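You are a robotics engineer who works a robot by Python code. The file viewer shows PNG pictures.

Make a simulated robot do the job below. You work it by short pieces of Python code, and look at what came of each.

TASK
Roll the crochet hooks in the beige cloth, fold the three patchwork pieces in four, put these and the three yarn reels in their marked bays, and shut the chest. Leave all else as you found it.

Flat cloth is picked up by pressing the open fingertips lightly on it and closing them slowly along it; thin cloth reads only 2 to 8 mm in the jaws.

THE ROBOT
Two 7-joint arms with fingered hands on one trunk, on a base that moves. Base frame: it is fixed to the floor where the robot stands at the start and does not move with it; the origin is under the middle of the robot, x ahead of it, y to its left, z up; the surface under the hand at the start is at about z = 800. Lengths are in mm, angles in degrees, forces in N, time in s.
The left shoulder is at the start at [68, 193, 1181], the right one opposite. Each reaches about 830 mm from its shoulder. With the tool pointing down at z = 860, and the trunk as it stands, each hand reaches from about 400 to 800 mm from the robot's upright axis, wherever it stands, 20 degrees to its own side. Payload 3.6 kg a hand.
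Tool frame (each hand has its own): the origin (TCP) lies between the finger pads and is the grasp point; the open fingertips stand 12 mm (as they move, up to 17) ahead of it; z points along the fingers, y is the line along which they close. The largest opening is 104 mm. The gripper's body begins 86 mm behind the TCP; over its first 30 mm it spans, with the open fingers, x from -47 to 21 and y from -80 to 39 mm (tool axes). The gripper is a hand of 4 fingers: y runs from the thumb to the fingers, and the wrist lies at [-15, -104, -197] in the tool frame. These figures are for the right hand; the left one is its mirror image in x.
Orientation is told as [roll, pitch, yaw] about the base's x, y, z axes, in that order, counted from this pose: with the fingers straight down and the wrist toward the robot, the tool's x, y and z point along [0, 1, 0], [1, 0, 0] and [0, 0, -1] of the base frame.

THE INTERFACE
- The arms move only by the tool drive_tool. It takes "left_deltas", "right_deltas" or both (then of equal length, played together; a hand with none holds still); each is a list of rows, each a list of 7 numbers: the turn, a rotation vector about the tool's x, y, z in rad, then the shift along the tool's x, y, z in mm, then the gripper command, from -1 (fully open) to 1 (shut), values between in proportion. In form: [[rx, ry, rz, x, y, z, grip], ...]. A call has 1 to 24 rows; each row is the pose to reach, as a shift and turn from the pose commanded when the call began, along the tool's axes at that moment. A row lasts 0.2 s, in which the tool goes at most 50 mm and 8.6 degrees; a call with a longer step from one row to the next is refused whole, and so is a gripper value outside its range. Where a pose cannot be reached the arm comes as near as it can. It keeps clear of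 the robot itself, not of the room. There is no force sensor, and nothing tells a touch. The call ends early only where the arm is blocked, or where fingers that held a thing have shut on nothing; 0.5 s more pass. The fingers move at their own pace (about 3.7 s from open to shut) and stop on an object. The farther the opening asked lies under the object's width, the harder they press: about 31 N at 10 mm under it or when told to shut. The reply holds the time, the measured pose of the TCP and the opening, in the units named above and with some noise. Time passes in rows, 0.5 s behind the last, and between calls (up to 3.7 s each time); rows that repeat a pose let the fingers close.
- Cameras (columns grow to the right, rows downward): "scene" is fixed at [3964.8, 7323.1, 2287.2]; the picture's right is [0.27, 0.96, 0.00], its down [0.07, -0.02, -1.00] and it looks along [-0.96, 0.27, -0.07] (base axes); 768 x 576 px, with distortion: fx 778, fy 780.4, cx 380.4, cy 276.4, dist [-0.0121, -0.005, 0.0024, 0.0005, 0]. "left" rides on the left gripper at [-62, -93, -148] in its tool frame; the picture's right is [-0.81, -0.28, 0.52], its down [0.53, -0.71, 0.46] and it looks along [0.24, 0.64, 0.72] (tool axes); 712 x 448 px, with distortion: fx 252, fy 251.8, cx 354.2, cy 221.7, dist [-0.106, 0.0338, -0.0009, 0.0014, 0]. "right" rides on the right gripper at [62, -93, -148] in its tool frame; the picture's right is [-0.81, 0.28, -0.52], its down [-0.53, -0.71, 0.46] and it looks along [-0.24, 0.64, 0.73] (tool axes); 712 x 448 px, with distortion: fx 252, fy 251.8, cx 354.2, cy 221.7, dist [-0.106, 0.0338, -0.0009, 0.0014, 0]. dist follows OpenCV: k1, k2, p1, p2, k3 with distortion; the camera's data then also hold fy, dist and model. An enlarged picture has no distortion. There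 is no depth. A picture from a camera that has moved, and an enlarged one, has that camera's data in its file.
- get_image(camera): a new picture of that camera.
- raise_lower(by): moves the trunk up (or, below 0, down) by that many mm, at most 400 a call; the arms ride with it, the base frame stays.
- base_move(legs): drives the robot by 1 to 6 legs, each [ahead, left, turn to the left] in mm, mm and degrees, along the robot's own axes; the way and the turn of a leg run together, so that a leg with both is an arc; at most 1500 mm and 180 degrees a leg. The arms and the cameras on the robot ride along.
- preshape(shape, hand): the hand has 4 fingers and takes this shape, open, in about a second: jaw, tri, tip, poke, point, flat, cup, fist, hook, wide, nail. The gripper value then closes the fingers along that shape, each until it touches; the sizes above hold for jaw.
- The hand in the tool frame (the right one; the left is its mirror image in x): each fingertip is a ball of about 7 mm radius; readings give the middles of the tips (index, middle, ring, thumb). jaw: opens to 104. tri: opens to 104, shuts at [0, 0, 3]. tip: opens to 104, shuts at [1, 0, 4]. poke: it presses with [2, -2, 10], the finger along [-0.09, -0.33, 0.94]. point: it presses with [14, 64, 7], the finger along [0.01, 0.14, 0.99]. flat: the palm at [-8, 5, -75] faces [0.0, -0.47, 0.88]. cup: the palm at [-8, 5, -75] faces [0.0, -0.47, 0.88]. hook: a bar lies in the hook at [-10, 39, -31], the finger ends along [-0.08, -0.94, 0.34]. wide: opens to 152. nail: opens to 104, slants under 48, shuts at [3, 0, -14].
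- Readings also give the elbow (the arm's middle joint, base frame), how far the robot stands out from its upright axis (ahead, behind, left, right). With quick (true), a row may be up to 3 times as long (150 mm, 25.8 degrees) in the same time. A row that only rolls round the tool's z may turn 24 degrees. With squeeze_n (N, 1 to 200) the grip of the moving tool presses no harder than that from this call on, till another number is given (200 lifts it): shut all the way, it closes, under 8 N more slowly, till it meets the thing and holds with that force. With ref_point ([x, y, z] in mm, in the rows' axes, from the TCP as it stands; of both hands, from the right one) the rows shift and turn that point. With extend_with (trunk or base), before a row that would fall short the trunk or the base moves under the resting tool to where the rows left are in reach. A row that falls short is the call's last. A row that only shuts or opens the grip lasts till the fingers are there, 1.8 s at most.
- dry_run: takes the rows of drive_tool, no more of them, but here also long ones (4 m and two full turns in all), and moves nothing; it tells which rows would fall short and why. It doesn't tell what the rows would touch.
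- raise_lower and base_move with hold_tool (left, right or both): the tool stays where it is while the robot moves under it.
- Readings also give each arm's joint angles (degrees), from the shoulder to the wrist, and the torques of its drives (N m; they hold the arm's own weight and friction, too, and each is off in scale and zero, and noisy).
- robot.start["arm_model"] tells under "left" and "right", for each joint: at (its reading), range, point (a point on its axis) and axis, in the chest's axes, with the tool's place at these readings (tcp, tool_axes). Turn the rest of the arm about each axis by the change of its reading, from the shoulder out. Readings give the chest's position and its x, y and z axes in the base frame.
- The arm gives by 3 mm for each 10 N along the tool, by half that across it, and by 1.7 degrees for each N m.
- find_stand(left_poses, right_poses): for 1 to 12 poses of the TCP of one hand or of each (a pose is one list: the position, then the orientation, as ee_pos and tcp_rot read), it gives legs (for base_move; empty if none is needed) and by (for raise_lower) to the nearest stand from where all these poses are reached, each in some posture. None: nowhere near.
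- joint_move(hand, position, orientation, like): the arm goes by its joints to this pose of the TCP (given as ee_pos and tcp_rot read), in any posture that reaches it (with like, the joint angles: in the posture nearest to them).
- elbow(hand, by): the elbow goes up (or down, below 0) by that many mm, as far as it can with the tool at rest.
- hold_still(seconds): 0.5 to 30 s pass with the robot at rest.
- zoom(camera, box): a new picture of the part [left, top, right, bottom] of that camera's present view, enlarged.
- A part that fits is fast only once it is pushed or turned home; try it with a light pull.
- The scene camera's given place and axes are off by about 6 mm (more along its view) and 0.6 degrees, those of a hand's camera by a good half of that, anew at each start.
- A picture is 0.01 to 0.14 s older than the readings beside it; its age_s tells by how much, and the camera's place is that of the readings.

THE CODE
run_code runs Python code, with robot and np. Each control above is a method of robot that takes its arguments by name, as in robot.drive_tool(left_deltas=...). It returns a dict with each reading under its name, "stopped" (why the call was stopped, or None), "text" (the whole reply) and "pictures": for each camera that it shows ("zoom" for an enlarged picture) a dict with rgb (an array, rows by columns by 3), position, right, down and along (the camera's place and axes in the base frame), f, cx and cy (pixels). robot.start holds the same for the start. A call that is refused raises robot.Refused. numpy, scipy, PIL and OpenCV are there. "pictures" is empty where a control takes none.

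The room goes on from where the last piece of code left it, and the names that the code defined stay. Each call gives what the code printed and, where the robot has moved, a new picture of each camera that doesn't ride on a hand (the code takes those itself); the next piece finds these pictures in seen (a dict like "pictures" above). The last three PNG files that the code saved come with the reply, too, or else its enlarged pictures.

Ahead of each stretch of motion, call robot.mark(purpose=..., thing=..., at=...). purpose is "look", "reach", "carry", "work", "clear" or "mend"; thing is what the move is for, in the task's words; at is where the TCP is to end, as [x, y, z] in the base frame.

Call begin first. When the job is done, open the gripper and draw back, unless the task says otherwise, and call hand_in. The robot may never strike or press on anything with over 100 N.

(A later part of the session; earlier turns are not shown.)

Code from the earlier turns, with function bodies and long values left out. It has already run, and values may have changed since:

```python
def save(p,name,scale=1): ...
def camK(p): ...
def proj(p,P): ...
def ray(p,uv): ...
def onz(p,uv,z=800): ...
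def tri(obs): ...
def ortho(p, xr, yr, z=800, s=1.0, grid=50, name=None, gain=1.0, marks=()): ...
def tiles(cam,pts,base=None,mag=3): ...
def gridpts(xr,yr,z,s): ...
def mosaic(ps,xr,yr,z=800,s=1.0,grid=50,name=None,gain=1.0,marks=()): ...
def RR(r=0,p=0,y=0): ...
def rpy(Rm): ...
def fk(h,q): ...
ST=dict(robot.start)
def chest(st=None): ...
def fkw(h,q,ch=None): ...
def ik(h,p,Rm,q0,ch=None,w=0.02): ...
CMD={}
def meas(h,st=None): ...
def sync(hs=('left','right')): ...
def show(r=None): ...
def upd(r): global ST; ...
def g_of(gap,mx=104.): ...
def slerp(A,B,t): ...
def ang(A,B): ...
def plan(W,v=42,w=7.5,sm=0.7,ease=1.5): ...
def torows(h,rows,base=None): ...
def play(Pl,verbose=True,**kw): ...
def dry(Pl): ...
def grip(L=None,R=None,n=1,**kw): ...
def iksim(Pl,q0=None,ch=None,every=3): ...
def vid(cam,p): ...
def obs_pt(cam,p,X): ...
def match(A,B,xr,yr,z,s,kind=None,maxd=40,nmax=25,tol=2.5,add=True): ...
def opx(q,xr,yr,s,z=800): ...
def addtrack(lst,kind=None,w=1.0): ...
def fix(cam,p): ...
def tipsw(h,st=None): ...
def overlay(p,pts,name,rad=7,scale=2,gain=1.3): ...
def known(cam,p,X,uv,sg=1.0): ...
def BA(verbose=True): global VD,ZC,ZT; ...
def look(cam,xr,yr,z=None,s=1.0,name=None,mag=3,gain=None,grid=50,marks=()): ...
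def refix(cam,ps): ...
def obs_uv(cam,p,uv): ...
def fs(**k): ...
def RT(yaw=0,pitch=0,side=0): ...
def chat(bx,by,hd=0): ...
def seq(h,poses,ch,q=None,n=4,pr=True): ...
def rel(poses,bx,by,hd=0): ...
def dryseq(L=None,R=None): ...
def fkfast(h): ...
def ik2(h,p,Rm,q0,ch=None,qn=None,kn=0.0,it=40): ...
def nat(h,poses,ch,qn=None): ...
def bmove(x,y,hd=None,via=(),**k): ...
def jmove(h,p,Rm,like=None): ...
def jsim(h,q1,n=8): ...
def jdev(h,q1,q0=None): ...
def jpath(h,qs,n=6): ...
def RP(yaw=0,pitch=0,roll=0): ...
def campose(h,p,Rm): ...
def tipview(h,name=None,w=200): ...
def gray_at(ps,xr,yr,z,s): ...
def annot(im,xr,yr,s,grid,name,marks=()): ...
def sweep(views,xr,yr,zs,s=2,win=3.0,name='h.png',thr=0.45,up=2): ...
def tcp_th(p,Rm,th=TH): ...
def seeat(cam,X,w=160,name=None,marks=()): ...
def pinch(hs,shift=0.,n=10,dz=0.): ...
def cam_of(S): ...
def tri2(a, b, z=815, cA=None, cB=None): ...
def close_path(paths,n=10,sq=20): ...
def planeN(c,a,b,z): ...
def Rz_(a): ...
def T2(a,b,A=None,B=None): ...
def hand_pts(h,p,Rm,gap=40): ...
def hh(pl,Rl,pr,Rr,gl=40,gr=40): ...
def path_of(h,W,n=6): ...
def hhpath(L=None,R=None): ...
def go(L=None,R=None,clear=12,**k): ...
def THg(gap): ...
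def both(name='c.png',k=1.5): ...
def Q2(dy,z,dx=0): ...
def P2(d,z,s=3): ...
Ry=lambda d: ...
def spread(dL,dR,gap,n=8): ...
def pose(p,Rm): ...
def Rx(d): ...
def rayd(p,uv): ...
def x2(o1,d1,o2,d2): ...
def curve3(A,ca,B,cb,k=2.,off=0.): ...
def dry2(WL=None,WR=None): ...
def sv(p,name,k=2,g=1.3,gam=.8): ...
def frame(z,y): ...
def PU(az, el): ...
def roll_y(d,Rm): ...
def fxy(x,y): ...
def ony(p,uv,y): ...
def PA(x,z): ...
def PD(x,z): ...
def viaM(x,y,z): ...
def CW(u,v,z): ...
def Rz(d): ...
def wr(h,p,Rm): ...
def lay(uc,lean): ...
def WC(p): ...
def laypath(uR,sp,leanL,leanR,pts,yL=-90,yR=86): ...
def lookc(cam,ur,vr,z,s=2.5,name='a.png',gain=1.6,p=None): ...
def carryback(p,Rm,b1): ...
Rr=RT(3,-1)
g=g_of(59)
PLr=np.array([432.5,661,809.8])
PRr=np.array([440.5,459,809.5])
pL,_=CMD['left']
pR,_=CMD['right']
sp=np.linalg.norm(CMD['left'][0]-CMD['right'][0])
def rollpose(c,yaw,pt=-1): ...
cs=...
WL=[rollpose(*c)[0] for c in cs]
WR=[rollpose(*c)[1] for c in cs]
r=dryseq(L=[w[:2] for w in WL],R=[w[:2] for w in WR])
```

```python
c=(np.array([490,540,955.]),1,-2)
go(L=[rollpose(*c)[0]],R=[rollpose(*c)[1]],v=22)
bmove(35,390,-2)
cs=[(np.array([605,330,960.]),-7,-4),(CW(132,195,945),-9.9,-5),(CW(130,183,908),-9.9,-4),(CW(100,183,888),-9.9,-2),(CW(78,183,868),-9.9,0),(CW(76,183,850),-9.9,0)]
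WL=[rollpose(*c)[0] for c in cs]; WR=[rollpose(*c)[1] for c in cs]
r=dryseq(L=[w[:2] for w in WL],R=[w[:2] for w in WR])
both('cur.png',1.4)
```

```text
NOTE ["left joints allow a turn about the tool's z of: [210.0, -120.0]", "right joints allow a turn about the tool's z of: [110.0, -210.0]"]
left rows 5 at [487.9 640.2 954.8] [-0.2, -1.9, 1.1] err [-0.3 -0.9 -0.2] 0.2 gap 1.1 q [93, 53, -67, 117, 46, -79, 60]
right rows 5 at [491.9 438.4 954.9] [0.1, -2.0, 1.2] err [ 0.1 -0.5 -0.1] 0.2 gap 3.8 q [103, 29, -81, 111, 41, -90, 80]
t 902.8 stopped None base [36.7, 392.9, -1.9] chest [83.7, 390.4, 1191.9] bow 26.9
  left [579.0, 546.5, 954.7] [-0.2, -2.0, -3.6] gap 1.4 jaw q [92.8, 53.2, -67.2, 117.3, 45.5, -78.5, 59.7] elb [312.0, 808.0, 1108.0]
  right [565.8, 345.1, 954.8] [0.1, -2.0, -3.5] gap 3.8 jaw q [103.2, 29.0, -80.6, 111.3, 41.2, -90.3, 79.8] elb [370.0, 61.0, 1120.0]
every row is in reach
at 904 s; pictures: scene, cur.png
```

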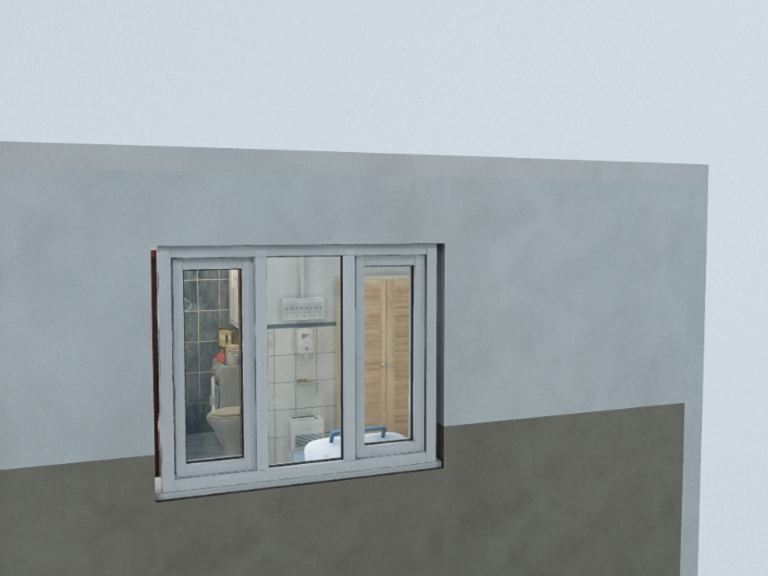

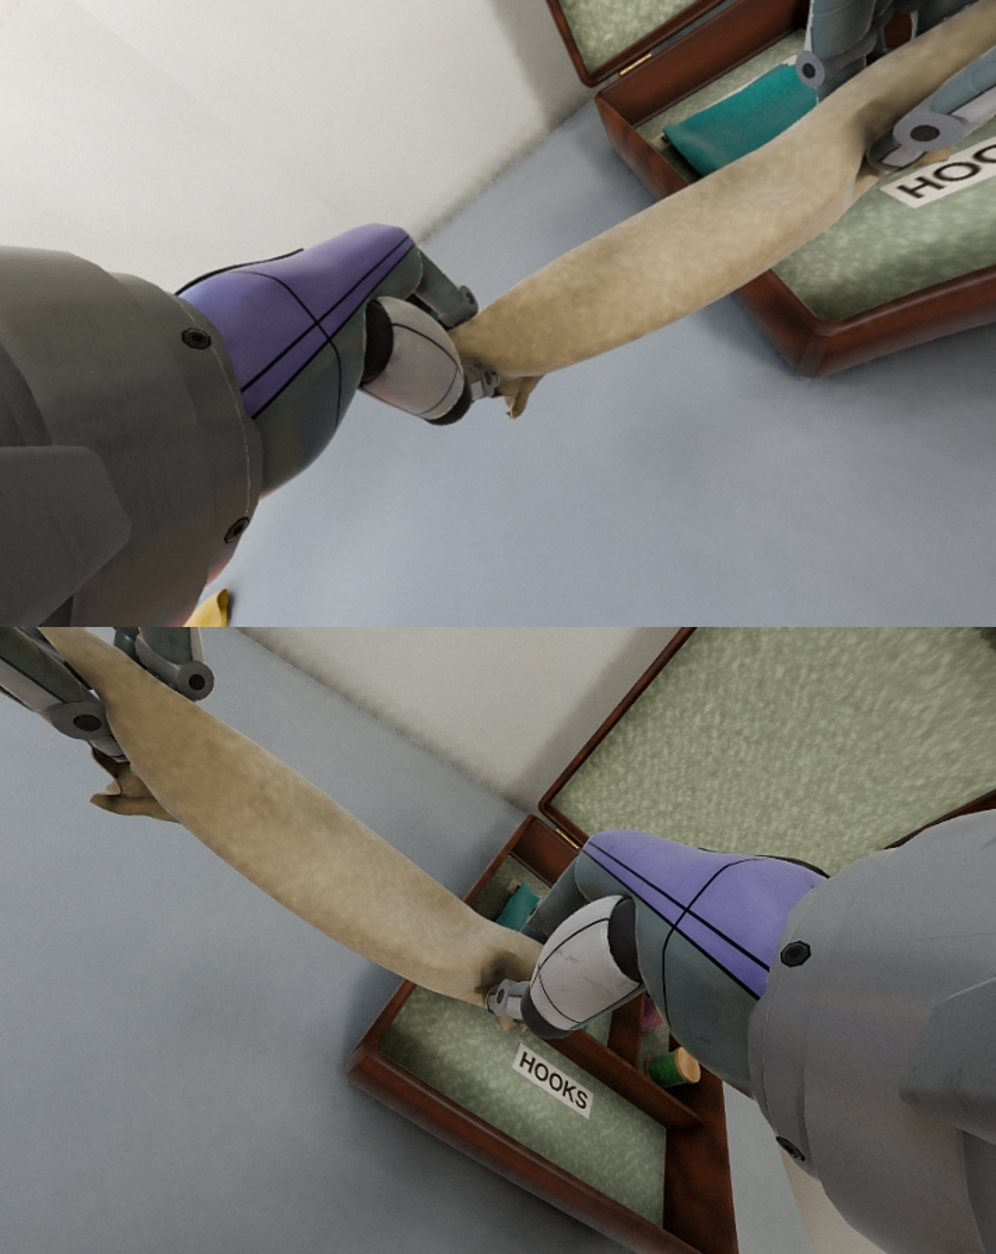

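```python
pl=fix('left',robot.get_image(camera='left')['pictures']['left']); pr=fix('right',robot.get_image(camera='right')['pictures']['right'])
X=tri([(pl,np.array([512,418])/1.4),(pr,np.array([91,800-627])/1.4)]); print(X, CMD['left'][0])
Xp=X[0] if isinstance(X,tuple) else X
seeat('left',Xp,w=110,name='s1.png'); seeat('right',Xp,w=160,name='s2.png');
```

```text
(array([569.8, 554.2, 926.4]), [0.1, 0.1]) [579.  546.5 954.7]
at 911 s; pictures: s1.png, s2.png
```

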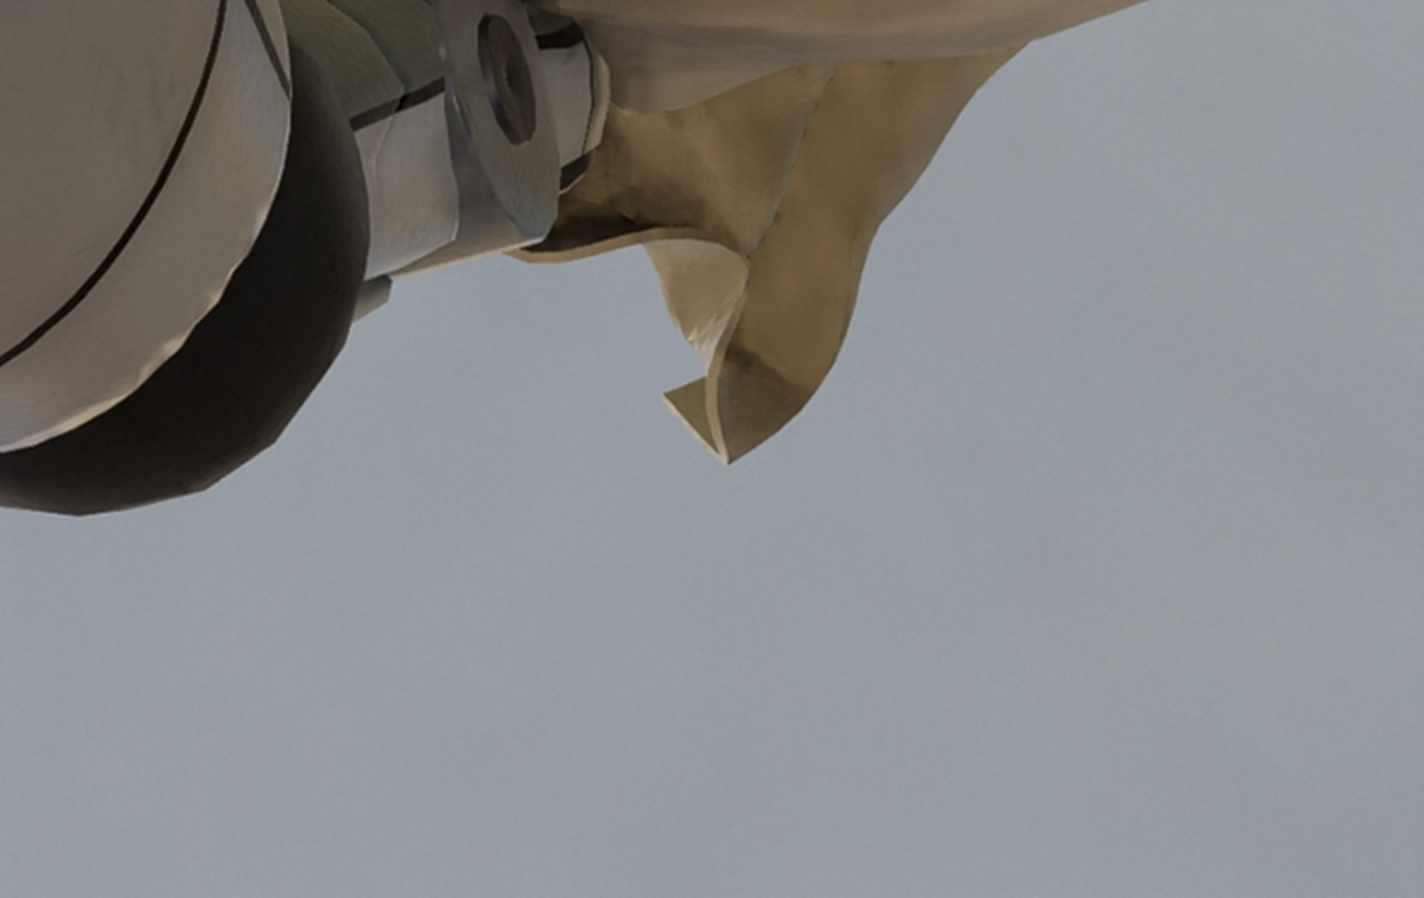

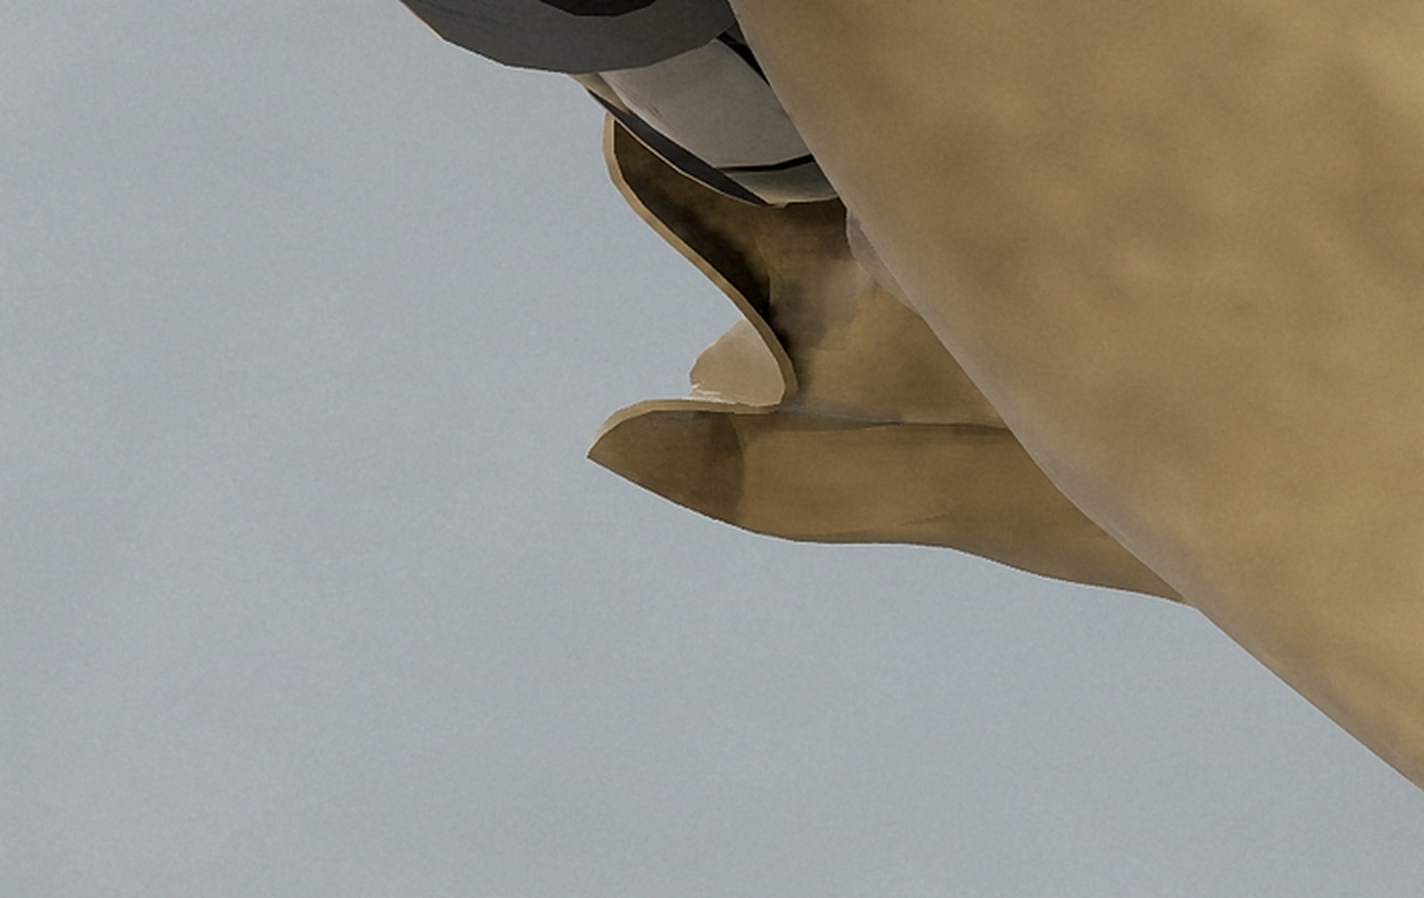

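```python
import inspect, time
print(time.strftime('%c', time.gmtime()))
show()
print(cs)
print([np.round(w[0],1) for w in WL])
print([np.round(w[0],1) for w in WR])
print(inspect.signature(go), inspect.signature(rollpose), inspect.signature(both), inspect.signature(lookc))
both('now',1)
```

```text
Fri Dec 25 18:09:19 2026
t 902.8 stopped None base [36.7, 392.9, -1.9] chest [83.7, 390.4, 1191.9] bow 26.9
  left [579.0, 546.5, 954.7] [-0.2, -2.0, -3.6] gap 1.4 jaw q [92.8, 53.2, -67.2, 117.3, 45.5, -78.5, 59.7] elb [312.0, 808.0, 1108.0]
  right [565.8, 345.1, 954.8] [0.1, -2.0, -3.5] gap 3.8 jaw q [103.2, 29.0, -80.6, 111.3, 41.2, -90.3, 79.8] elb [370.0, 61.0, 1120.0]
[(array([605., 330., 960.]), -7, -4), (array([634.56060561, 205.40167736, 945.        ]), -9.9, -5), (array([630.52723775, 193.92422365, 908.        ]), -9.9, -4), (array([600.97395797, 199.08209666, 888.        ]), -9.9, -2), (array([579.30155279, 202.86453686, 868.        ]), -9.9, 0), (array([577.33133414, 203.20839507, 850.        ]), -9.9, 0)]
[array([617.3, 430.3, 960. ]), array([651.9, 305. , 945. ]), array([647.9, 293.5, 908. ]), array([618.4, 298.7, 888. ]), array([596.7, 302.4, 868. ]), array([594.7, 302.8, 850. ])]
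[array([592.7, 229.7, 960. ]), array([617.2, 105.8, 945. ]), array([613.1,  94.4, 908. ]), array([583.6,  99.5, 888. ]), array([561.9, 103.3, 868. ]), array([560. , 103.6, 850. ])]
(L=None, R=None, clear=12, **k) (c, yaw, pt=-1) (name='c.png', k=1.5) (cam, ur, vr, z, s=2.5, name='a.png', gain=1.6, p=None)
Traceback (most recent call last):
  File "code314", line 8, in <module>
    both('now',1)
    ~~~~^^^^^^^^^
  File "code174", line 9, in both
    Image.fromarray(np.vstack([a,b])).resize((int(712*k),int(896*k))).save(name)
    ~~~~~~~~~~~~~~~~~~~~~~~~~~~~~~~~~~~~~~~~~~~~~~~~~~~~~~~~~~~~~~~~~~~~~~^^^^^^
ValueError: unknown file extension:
at 916 s; pictures: none, as the robot has not moved
```

```python
both('now.png',1.4)
```

```text
at 921 s; pictures: now.png
```

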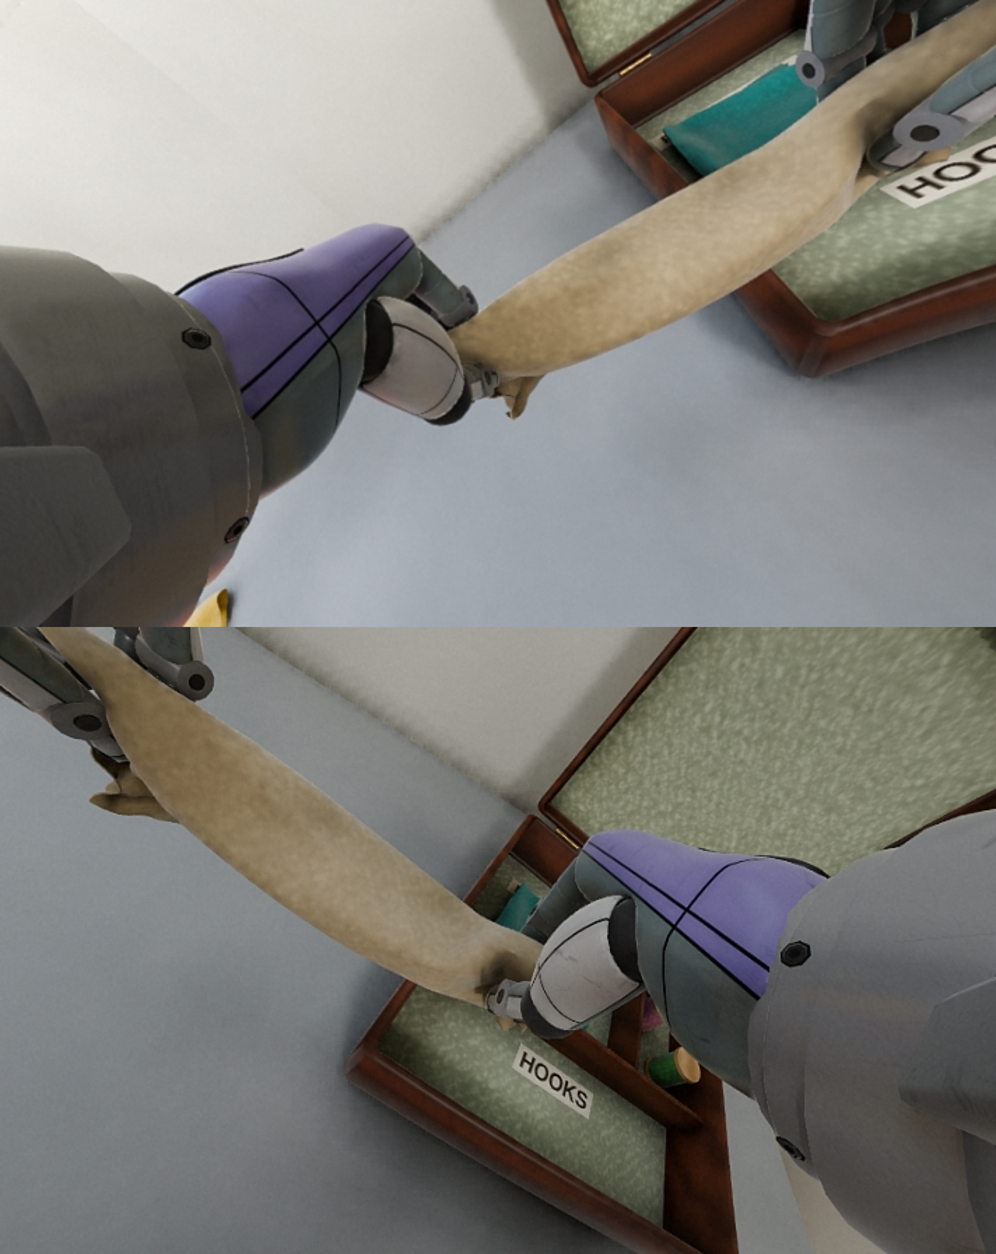

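```python
cs=[(np.array([572,330,958.]),-7,-2),(CW(88,200,935),-9.9,-1),(CW(84,183,895),-9.9,0)]
WL=[];WR=[]
for c,y,p in cs:
    a,b=rollpose(np.array(c,float),y,p); WL.append(a);WR.append(b)
print(WL[0][2:],WR[0][2:])
d=dryseq(L=[w[:2] for w in WL],R=[w[:2] for w in WR]); print(d['text'][:300])
if 'every row is in reach' in d['text']:
    robot.mark(purpose='carry',thing='the roll of crochet hooks',at=[float(x) for x in CW(78,183,846)])
    go(L=WL,R=WR,v=110)
    show()
    both('now.png',1.4)
```

```text
(None,) (None,)
every row is in reach
every row is in reach
left fingertips at the last pose, as now bent (base frame): [[610.0, 293.0, 891.0], [612.0, 310.0, 892.0], [610.0, 328.0, 894.0], [606.0, 303.0, 896.0]]
right fingertips at the last pose, as now bent (base frame): [[579.0, 101.0, 891.0], [575.0, 89.0, 891.0], [567.0, 75.0, 895.
Traceback (most recent call last):
  File "code316", line 9, in <module>
    go(L=WL,R=WR,v=110)
    ~~^^^^^^^^^^^^^^^^^
  File "code134", line 32, in go
    return _go(L=L,R=R,**k)
  File "code6", line 70, in go
    return play(Pl,**kw)
  File "code6", line 48, in play
    r=upd(robot.drive_tool(**a,**kw))
          ~~~~~~~~~~~~~~~~^^^^^^^^^^
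Refused: row 2 steps farther than a row can; nothing moved
at 925 s; pictures: scene
```

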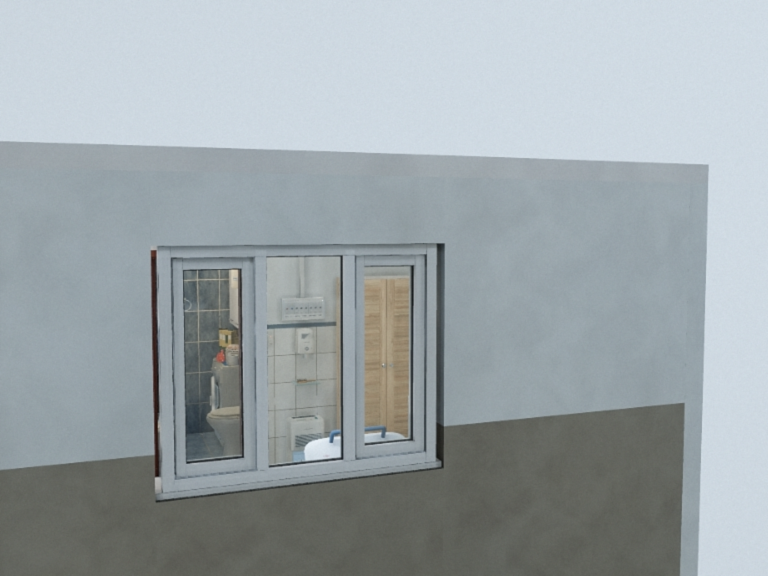

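```python
robot.mark(purpose='carry',thing='the roll of crochet hooks',at=[float(x) for x in CW(78,183,846)])
go(L=WL,R=WR,v=24)
both('now.png',1.4)
```

```text
NOTE ["left joints allow a turn about the tool's z of: [110.0, -80.0]", "right joints allow a turn about the tool's z of: [130.0, -190.0]"]
left rows 14 at [603.  301.1 895. ] [-0.2, 0.1, -9.9] err [ 0.4 -0.3  0. ] 0.2 gap 1.4 q [94, 11, -77, 88, 34, -80, 65]
right rows 14 at [567.4 102.3 895. ] [-0.1, 0.1, -9.9] err [-0.4  0.   0. ] 0.1 gap 3.5 q [94, 64, -79, 111, 45, -65, 63]
at 930 s; pictures: scene, now.png
```

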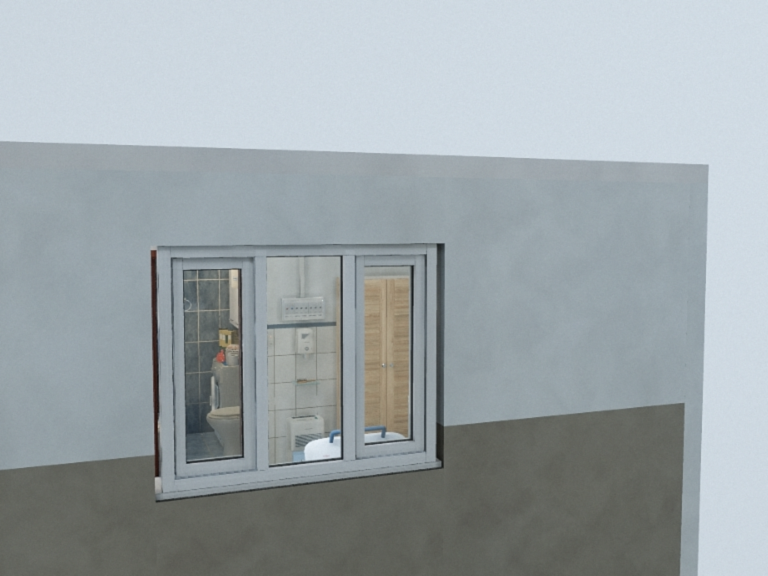

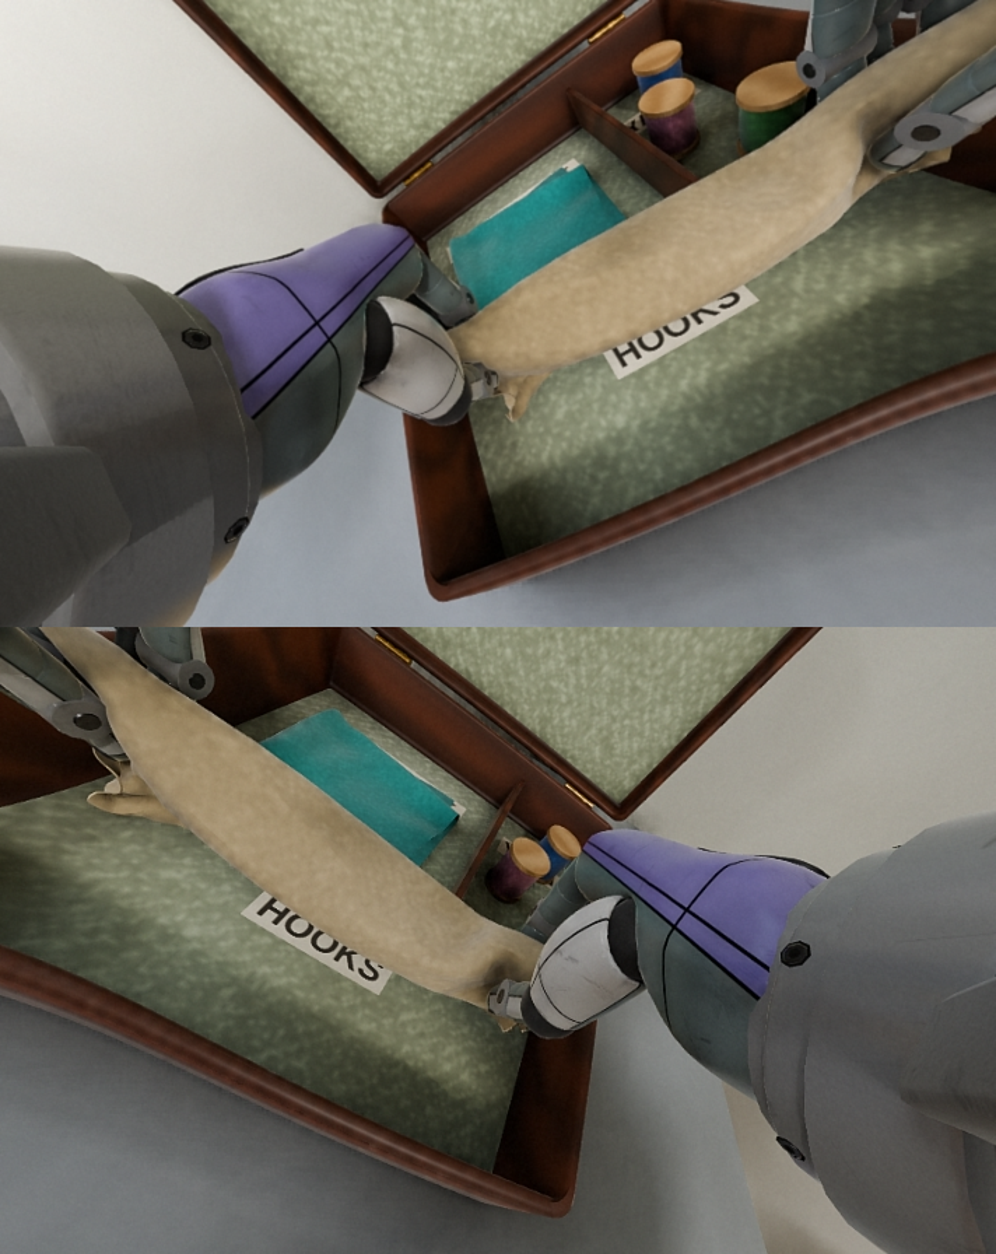

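```python
cs=[(CW(80,183,868),-9.9,0),(CW(79,183,846),-9.9,0)]
WL=[];WR=[]
for c,y,p in cs:
    a,b=rollpose(np.array(c,float),y,p); WL.append(a);WR.append(b)
tq0={h:np.array(ST[h+'_joint torques']) if h+'_joint torques' in ST else None for h in('left','right')}
print([k for k in ST if 'torq' in k])
go(L=WL,R=WR,v=10)
both('now.png',1.4)
```

```text
['left_joint torques', 'right_joint torques']
NOTE ["left joints allow a turn about the tool's z of: [100.0, -80.0]", "right joints allow a turn about the tool's z of: [140.0, -190.0]"]
left rows 7 at [597.4 301.7 846.1] [-0.2, 0.0, -9.9] err [-0.3 -0.6  0.1] 0.2 gap 1.4 q [90, 11, -80, 85, 30, -76, 68]
right rows 7 at [562.7 102.4 845.9] [-0.1, 0.1, -9.9] err [-0.2 -0.7 -0.1] 0.1 gap 3.5 q [88, 62, -80, 108, 38, -61, 66]
at 937 s; pictures: scene, now.png
```

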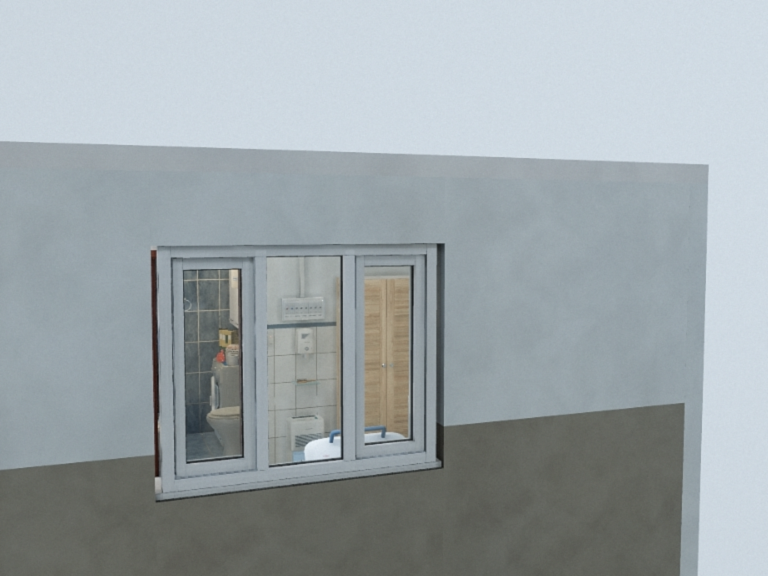

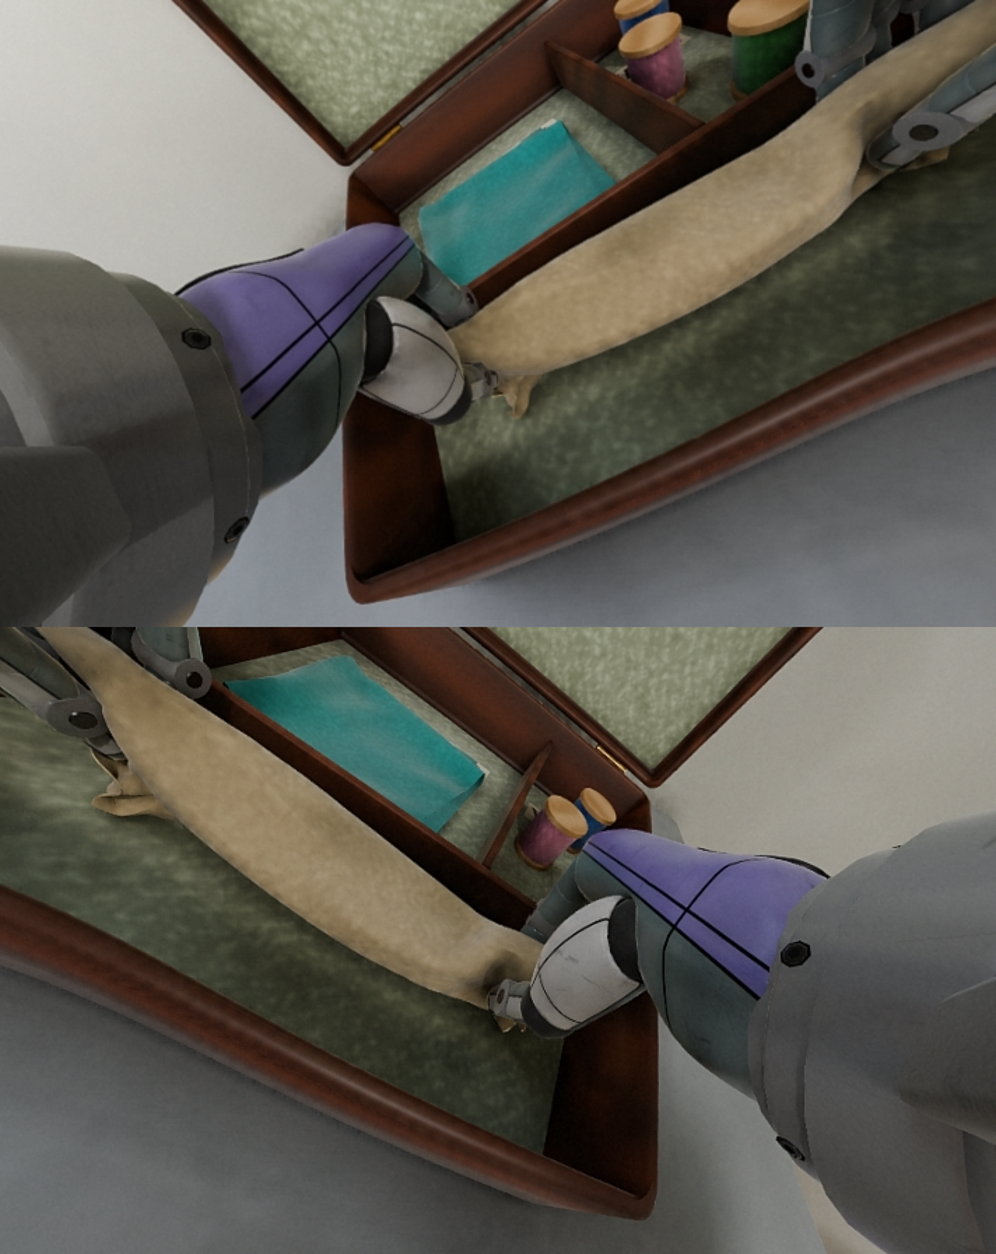

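```python
robot.mark(purpose='clear',thing='the roll of crochet hooks',at=[float(x) for x in CW(79,183,940)])
grip(L=g_of(31),R=g_of(31),n=5)
show()
both('now.png',1.4)
```

```text
NOTE ["left joints allow a turn about the tool's z of: [100.0, -80.0]", "right joints allow a turn about the tool's z of: [140.0, -190.0]"]
left rows 5 at [597.5 302.2 846.3] [-0.2, 0.0, -9.9] err [-0.2 -0.1  0.3] 0.2 gap 30.8 q [90, 11, -80, 85, 30, -76, 68]
right rows 5 at [562.7 102.4 846.1] [-0.1, 0.1, -9.9] err [-0.2 -0.7  0.1] 0.1 gap 28.9 q [88, 62, -80, 108, 38, -61, 66]
t 939.9 stopped None base [36.7, 392.9, -1.9] chest [83.8, 390.0, 1191.3] bow 27.0
  left [597.5, 302.2, 846.3] [-0.2, 0.0, -9.9] gap 30.8 jaw q [90.5, 11.3, -80.3, 85.4, 30.2, -75.8, 67.5] elb [391.0, 605.0, 1048.0]
  right [562.7, 102.4, 846.1] [-0.1, 0.1, -9.9] gap 28.9 jaw q [88.4, 62.3, -80.2, 108.3, 38.4, -60.7, 66.5] elb [237.0, -71.0, 1105.0]
at 940 s; pictures: scene, now.png
```

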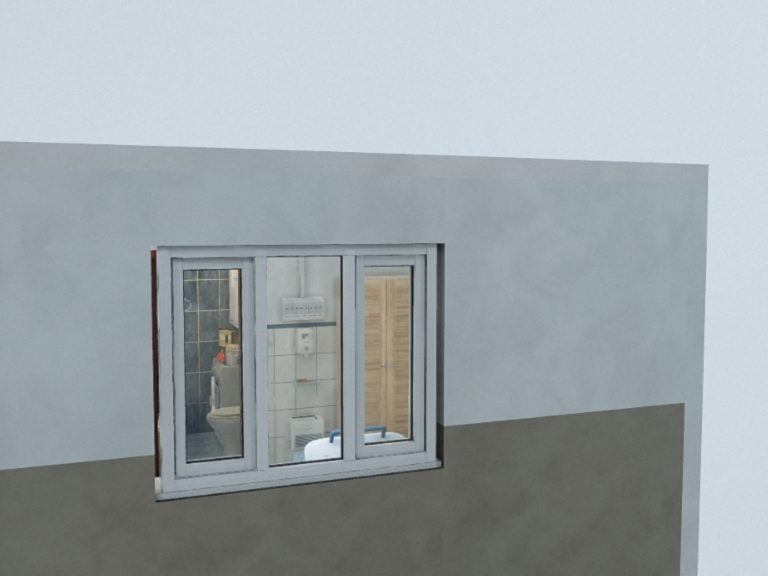

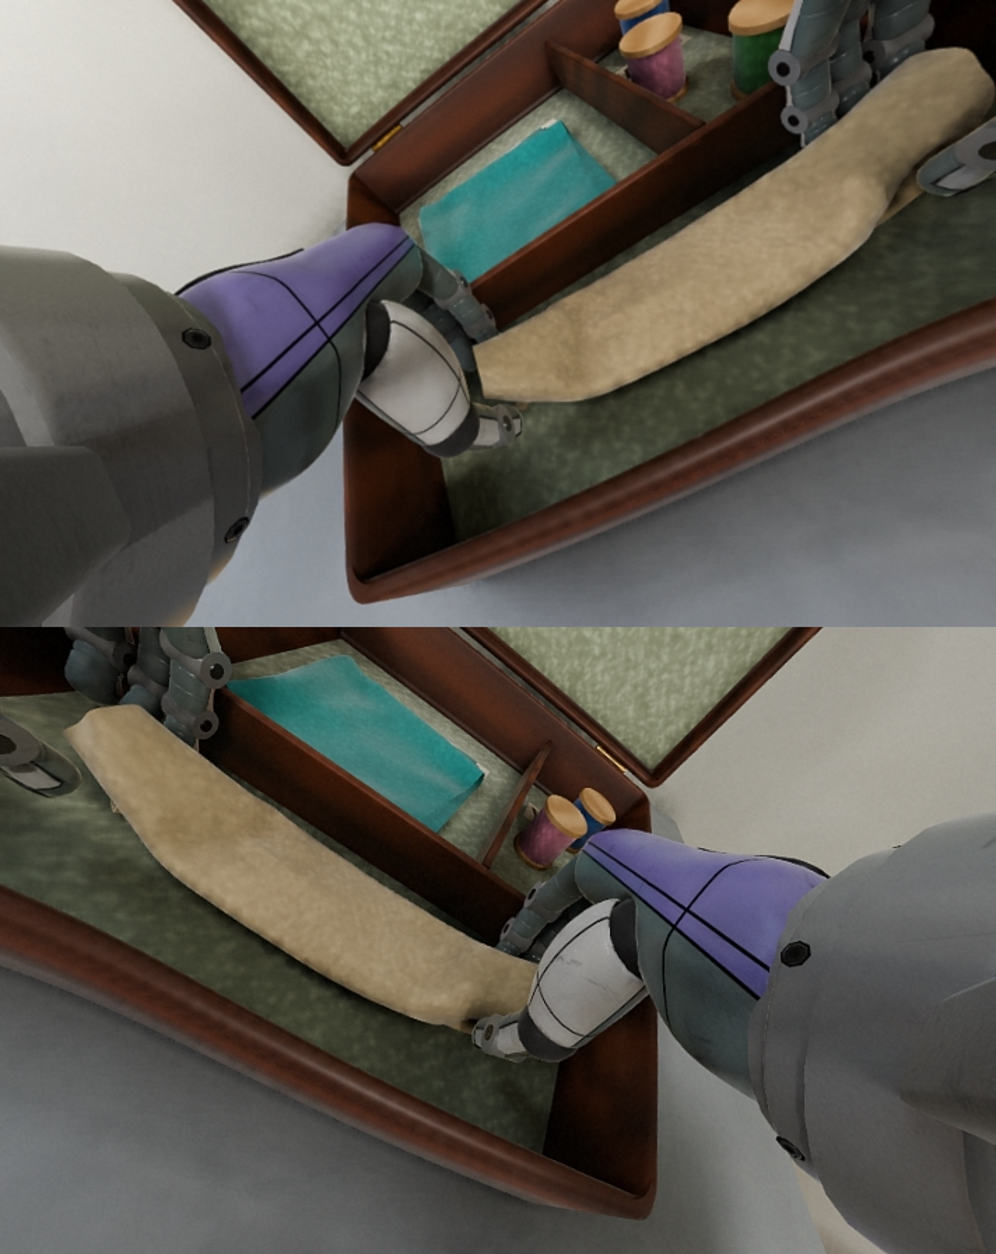

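```python
WL=[];WR=[]
for z,g in ((858,34),(880,44),(960,44)):
    a,b=rollpose(CW(79,183,z),-9.9,0); WL.append((a[0],a[1],g_of(g)));WR.append((b[0],b[1],g_of(g)))
go(L=WL,R=WR,v=14)
both('now.png',1.4)
```

```text
NOTE ["left joints allow a turn about the tool's z of: [110.0, -90.0]", "right joints allow a turn about the tool's z of: [130.0, -200.0]"]
left rows 10 at [597.6 301.9 959.7] [-0.2, 0.0, -10.0] err [-0.1 -0.4 -0.3] 0.2 gap 43.2 q [100, 11, -73, 91, 39, -88, 64]
right rows 10 at [562.3 102.7 960.2] [-0.1, 0.1, -9.9] err [-0.6 -0.4  0.2] 0.1 gap 42.1 q [100, 65, -75, 114, 52, -73, 60]
at 942 s; pictures: scene, now.png
```

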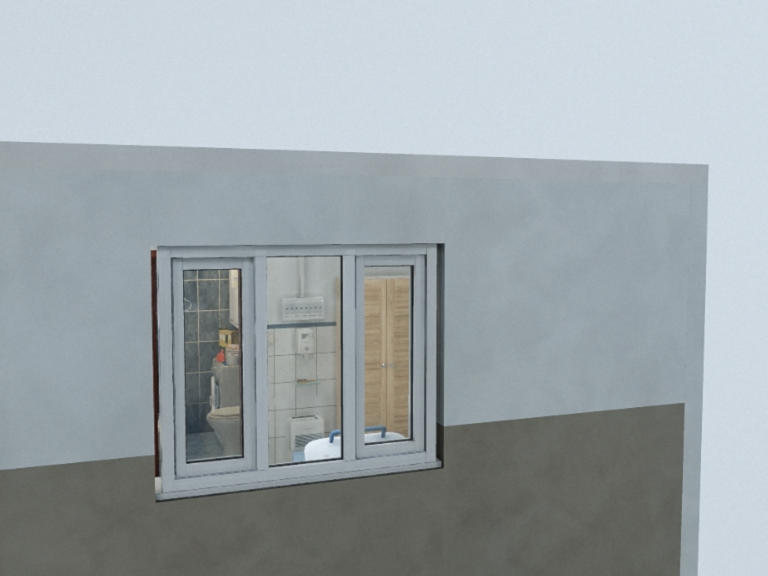

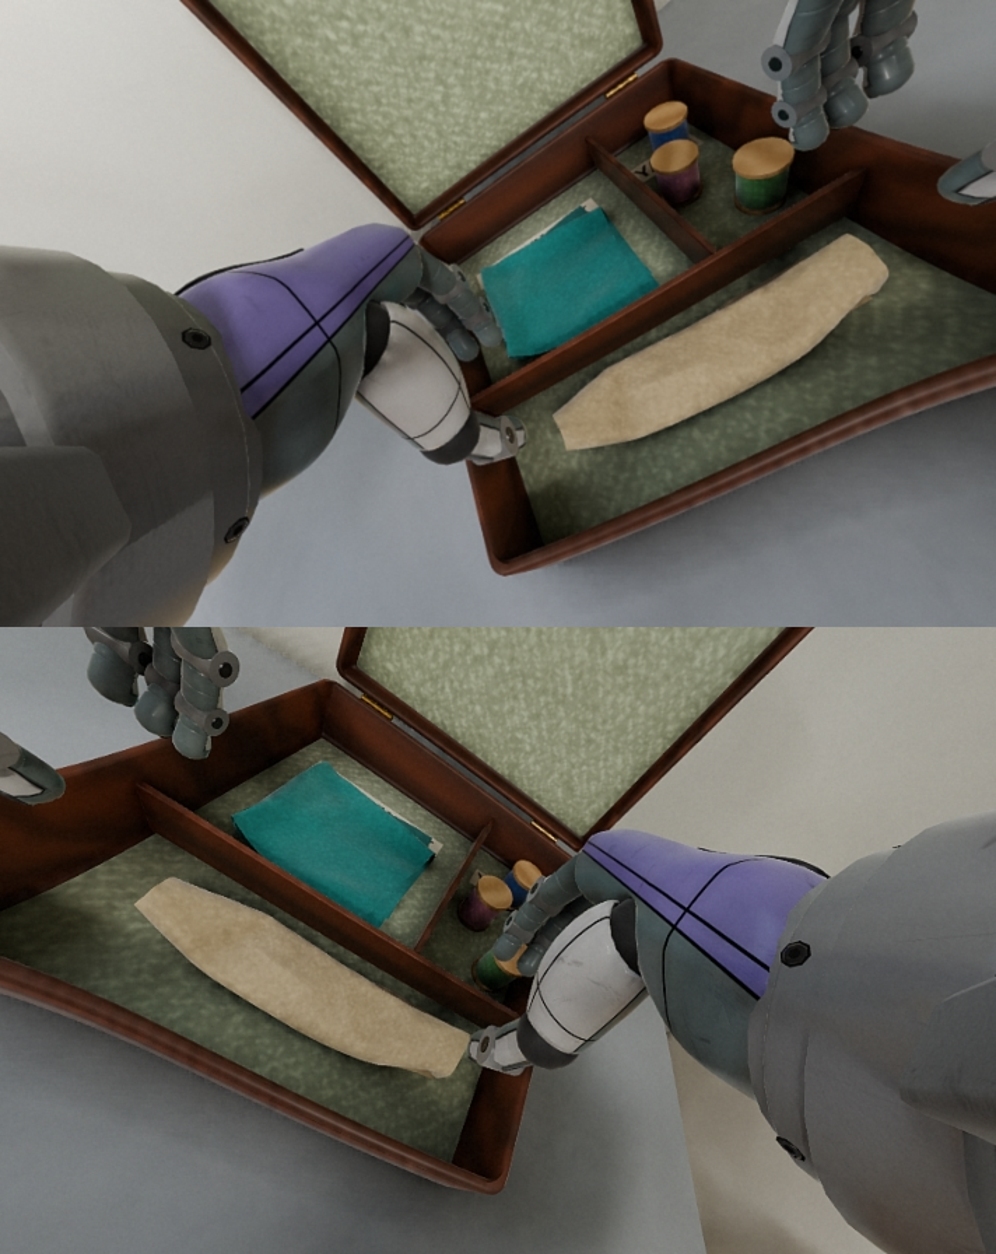

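```python
A=fix('left',robot.get_image(camera='left')['pictures']['left']); B=fix('right',robot.get_image(camera='right')['pictures']['right'])
k=1.4
for a,b in [((553,415),(168,878-627)),((568,449),(135,905-627)),((847,234),(469,1034-627)),((888,272),(452,1077-627))]:
    r=tri([(A,(a[0]/k,a[1]/k)),(B,(b[0]/k,b[1]/k))]); print(r, WC(r[0]) if isinstance(r,tuple) else WC(r))
```

```text
(array([609.7, 306.7, 851.3]), [1.1, 1.1]) [ 90.09345609 290.5156608  851.3       ]
(array([584.5, 312.1, 846. ]), [0.1, 0.1]) [ 64.34028393 291.50263783 846.        ]
(array([578.2,  70.3, 854.1]), [0.4, 0.4]) [ 99.70655162  52.22004944 854.1       ]
(array([549.3,  67.3, 830.3]), [0.8, 0.8]) [ 71.7526794   44.29597046 830.3       ]
at 942 s; pictures: none, as the robot has not moved
```

```python
RLp=Ry(-14)@RT(-90,-3.3); RRp=Ry(-12)@RT(86,-1.8)
print(ST['left_fingertips'] if 'left_fingertips' in ST else [k for k in ST])
print(tipsw('left'),CMD['left'][0])
def tryb(b1,xl=477,xr=368,y=815):
    b1=np.array(b1,float)
    L=[carryback((xl+30,y-60,960),Ry(-14)@RT(-60,0),b1),carryback((xl,y,900),RLp,b1),carryback((xl,y,809),RLp,b1),carryback((xl,y-10,1030),RLp,b1)]
    R=[carryback((xr+30,y-200,960),Ry(-12)@RT(50,0),b1),carryback((xr,y,900),RRp,b1),carryback((xr,y,809),RRp,b1),carryback((xr,y-10,1030),RRp,b1)]
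    print(b1); return dry2(L,R)
for b in [(60,540,0),(20,560,0),(-20,600,0),(-60,660,0),(40,600,-10)]:
    print(tryb(b))
```

```text
[[-6.0, 28.8, 3.5], [11.1, 28.8, 4.0], [28.3, 29.3, 1.2], [0.7, -28.8, 3.1]]
[[624.91845906 290.97809029 956.22096523]
 [627.88752173 307.81648146 955.66127814]
 [631.36835328 324.67787287 958.40122188]
 [569.35721065 307.57977212 956.59757543]] [597.66513319 302.26675724 960.        ]
[ 60. 540.   0.]
every row is in reach
right hand would fall short: row 2, 4 (row 2: the arm would meet the other arm; short by 37.0 mm and 6.0 degrees; the last pose is in reach with the trunk moved by 100.0 mm; with extend_with the robot looks for a place from which the rows are in reach)
False
[ 20. 560.   0.]
every row is in reach
right hand would fall short: row 2, 4 (row 2: the arm would meet the other arm; short by 32.0 mm and 5.0 degrees; the last pose is in reach with the trunk moved by 100.0 mm; with extend_with the robot looks for a place from which the rows are in reach)
False
[-20. 600.   0.]
every row is in reach
right hand would fall short: row 2, 3, 4 (row 2: the arm would meet the other arm; short by 94.0 mm and 16.0 degrees; the last pose is in reach with the trunk moved by -100.0 mm; with extend_with the robot looks for a place from which the rows are in reach)
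False
[-60. 660.   0.]
every row is in reach
right hand would fall short: row 2, 3, 4 (row 2: the arm would meet the other arm; short by 99.0 mm and 16.0 degrees; the last pose is in reach with the trunk moved by 100.0 mm; with extend_with the robot looks for a place from which the rows are in reach)
False
[ 40. 600. -10.]
every row is in reach
right hand would fall short: row 2, 4 (row 2: the arm would meet the other arm; short by 24.0 mm and 4.0 degrees; the last pose is in reach with the trunk moved by 100.0 mm; with extend_with the robot looks for a place from which the rows are in reach)
False
at 942 s; pictures: scene
```

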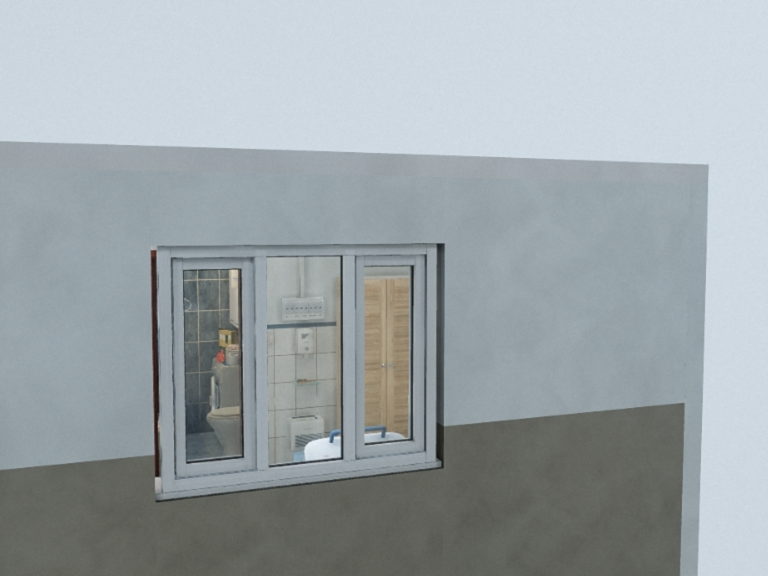

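```python
def seqb(b1,b2,xl=477,xr=368,y=815,lay=True):
    b1=np.array(b1,float);b2=np.array(b2,float)
    L=[carryback((xl+60,y-40,960),Ry(-14)@RT(-50,0),b1),carryback((xl,y,900),RLp,b1),carryback((xl,y,809),RLp,b1),carryback((xl,y-10,1030),RLp,b1)]
    R=[carryback((xr+60,y-200,960),Ry(-12)@RT(45,0),b1),carryback((xr,y,900),RRp,b1),carryback((xr,y,809),RRp,b1),carryback((xr,y-10,1030),RRp,b1)]
    if lay:
        WL,WR=laypath(183,109,16,14,[(420,1010,0,-3),(370,985,6,-8),(300,950,10,-14),(240,905,10,-14),(178,858,8,-8),(160,930,0,0)])
        L+=[carryback(w[0],w[1],b2) for w in WL];R+=[carryback(w[0],w[1],b2) for w in WR]
    print(b1,b2); r=dryseq(L=L,R=R); return r
for b in [(60,540,0),(20,560,0),(-20,600,0),(-60,660,0),(-20,720,0)]:
    seqb(b,(127,230,-12))
```

```text
[ 60. 540.   0.] [127. 230. -12.]
every row is in reach
[ 20. 560.   0.] [127. 230. -12.]
every row is in reach
[-20. 600.   0.] [127. 230. -12.]
every row is in reach
[-60. 660.   0.] [127. 230. -12.]
every row is in reach
[-20. 720.   0.] [127. 230. -12.]
every row is in reach
at 942 s; pictures: scene
```

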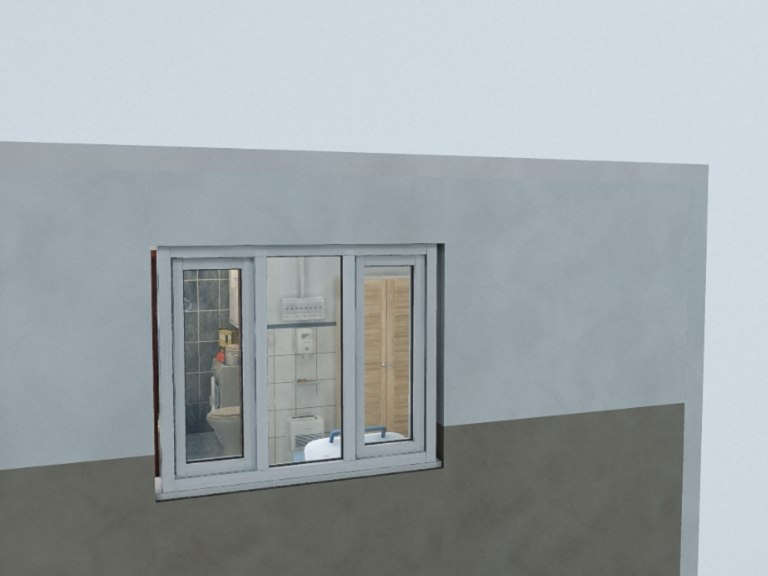

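```python
robot.mark(purpose='reach',thing='the folded striped patchwork piece',at=[477,815,809])
bmove(40,555,0)
L=[((560,730,960),Ry(-8)@RT(-45,0),g_of(40)),((482,812,905),RLp,g_of(40))]
R=[((480,540,960),Ry(-7)@RT(40,0),g_of(40)),((364,800,905),RRp,g_of(40))]
go(L=L,R=R,test=True)
```

```text
t 944.6 stopped None base [30.4, 555.7, -0.2] chest [87.1, 551.3, 1192.8] bow 26.8
  left [603.7, 480.8, 959.7] [-0.2, 0.0, -8.0] gap 43.2 jaw q [99.6, 11.4, -73.1, 91.3, 39.3, -87.5, 64.4] elb [405.0, 778.0, 1100.0]
  right [575.6, 280.4, 959.9] [-0.1, 0.1, -8.0] gap 42.1 jaw q [100.0, 65.3, -74.6, 114.3, 52.3, -72.8, 59.8] elb [255.0, 87.0, 1146.0]
hand clearance 33
rows 15
every row is in reach
left fingertips at the last pose, as now bent (base frame): [[477.0, 783.0, 901.0], [493.0, 783.0, 906.0], [509.0, 783.0, 913.0], [484.0, 841.0, 901.0]]
right fingertips at the last pose, as now bent (base frame): [[361.0, 830.0, 901.0], [377.0, 829.0, 905.0], [393.0, 827.0, 912.0], [363.0, 771.0, 901.0]]
at 945 s; pictures: scene
```

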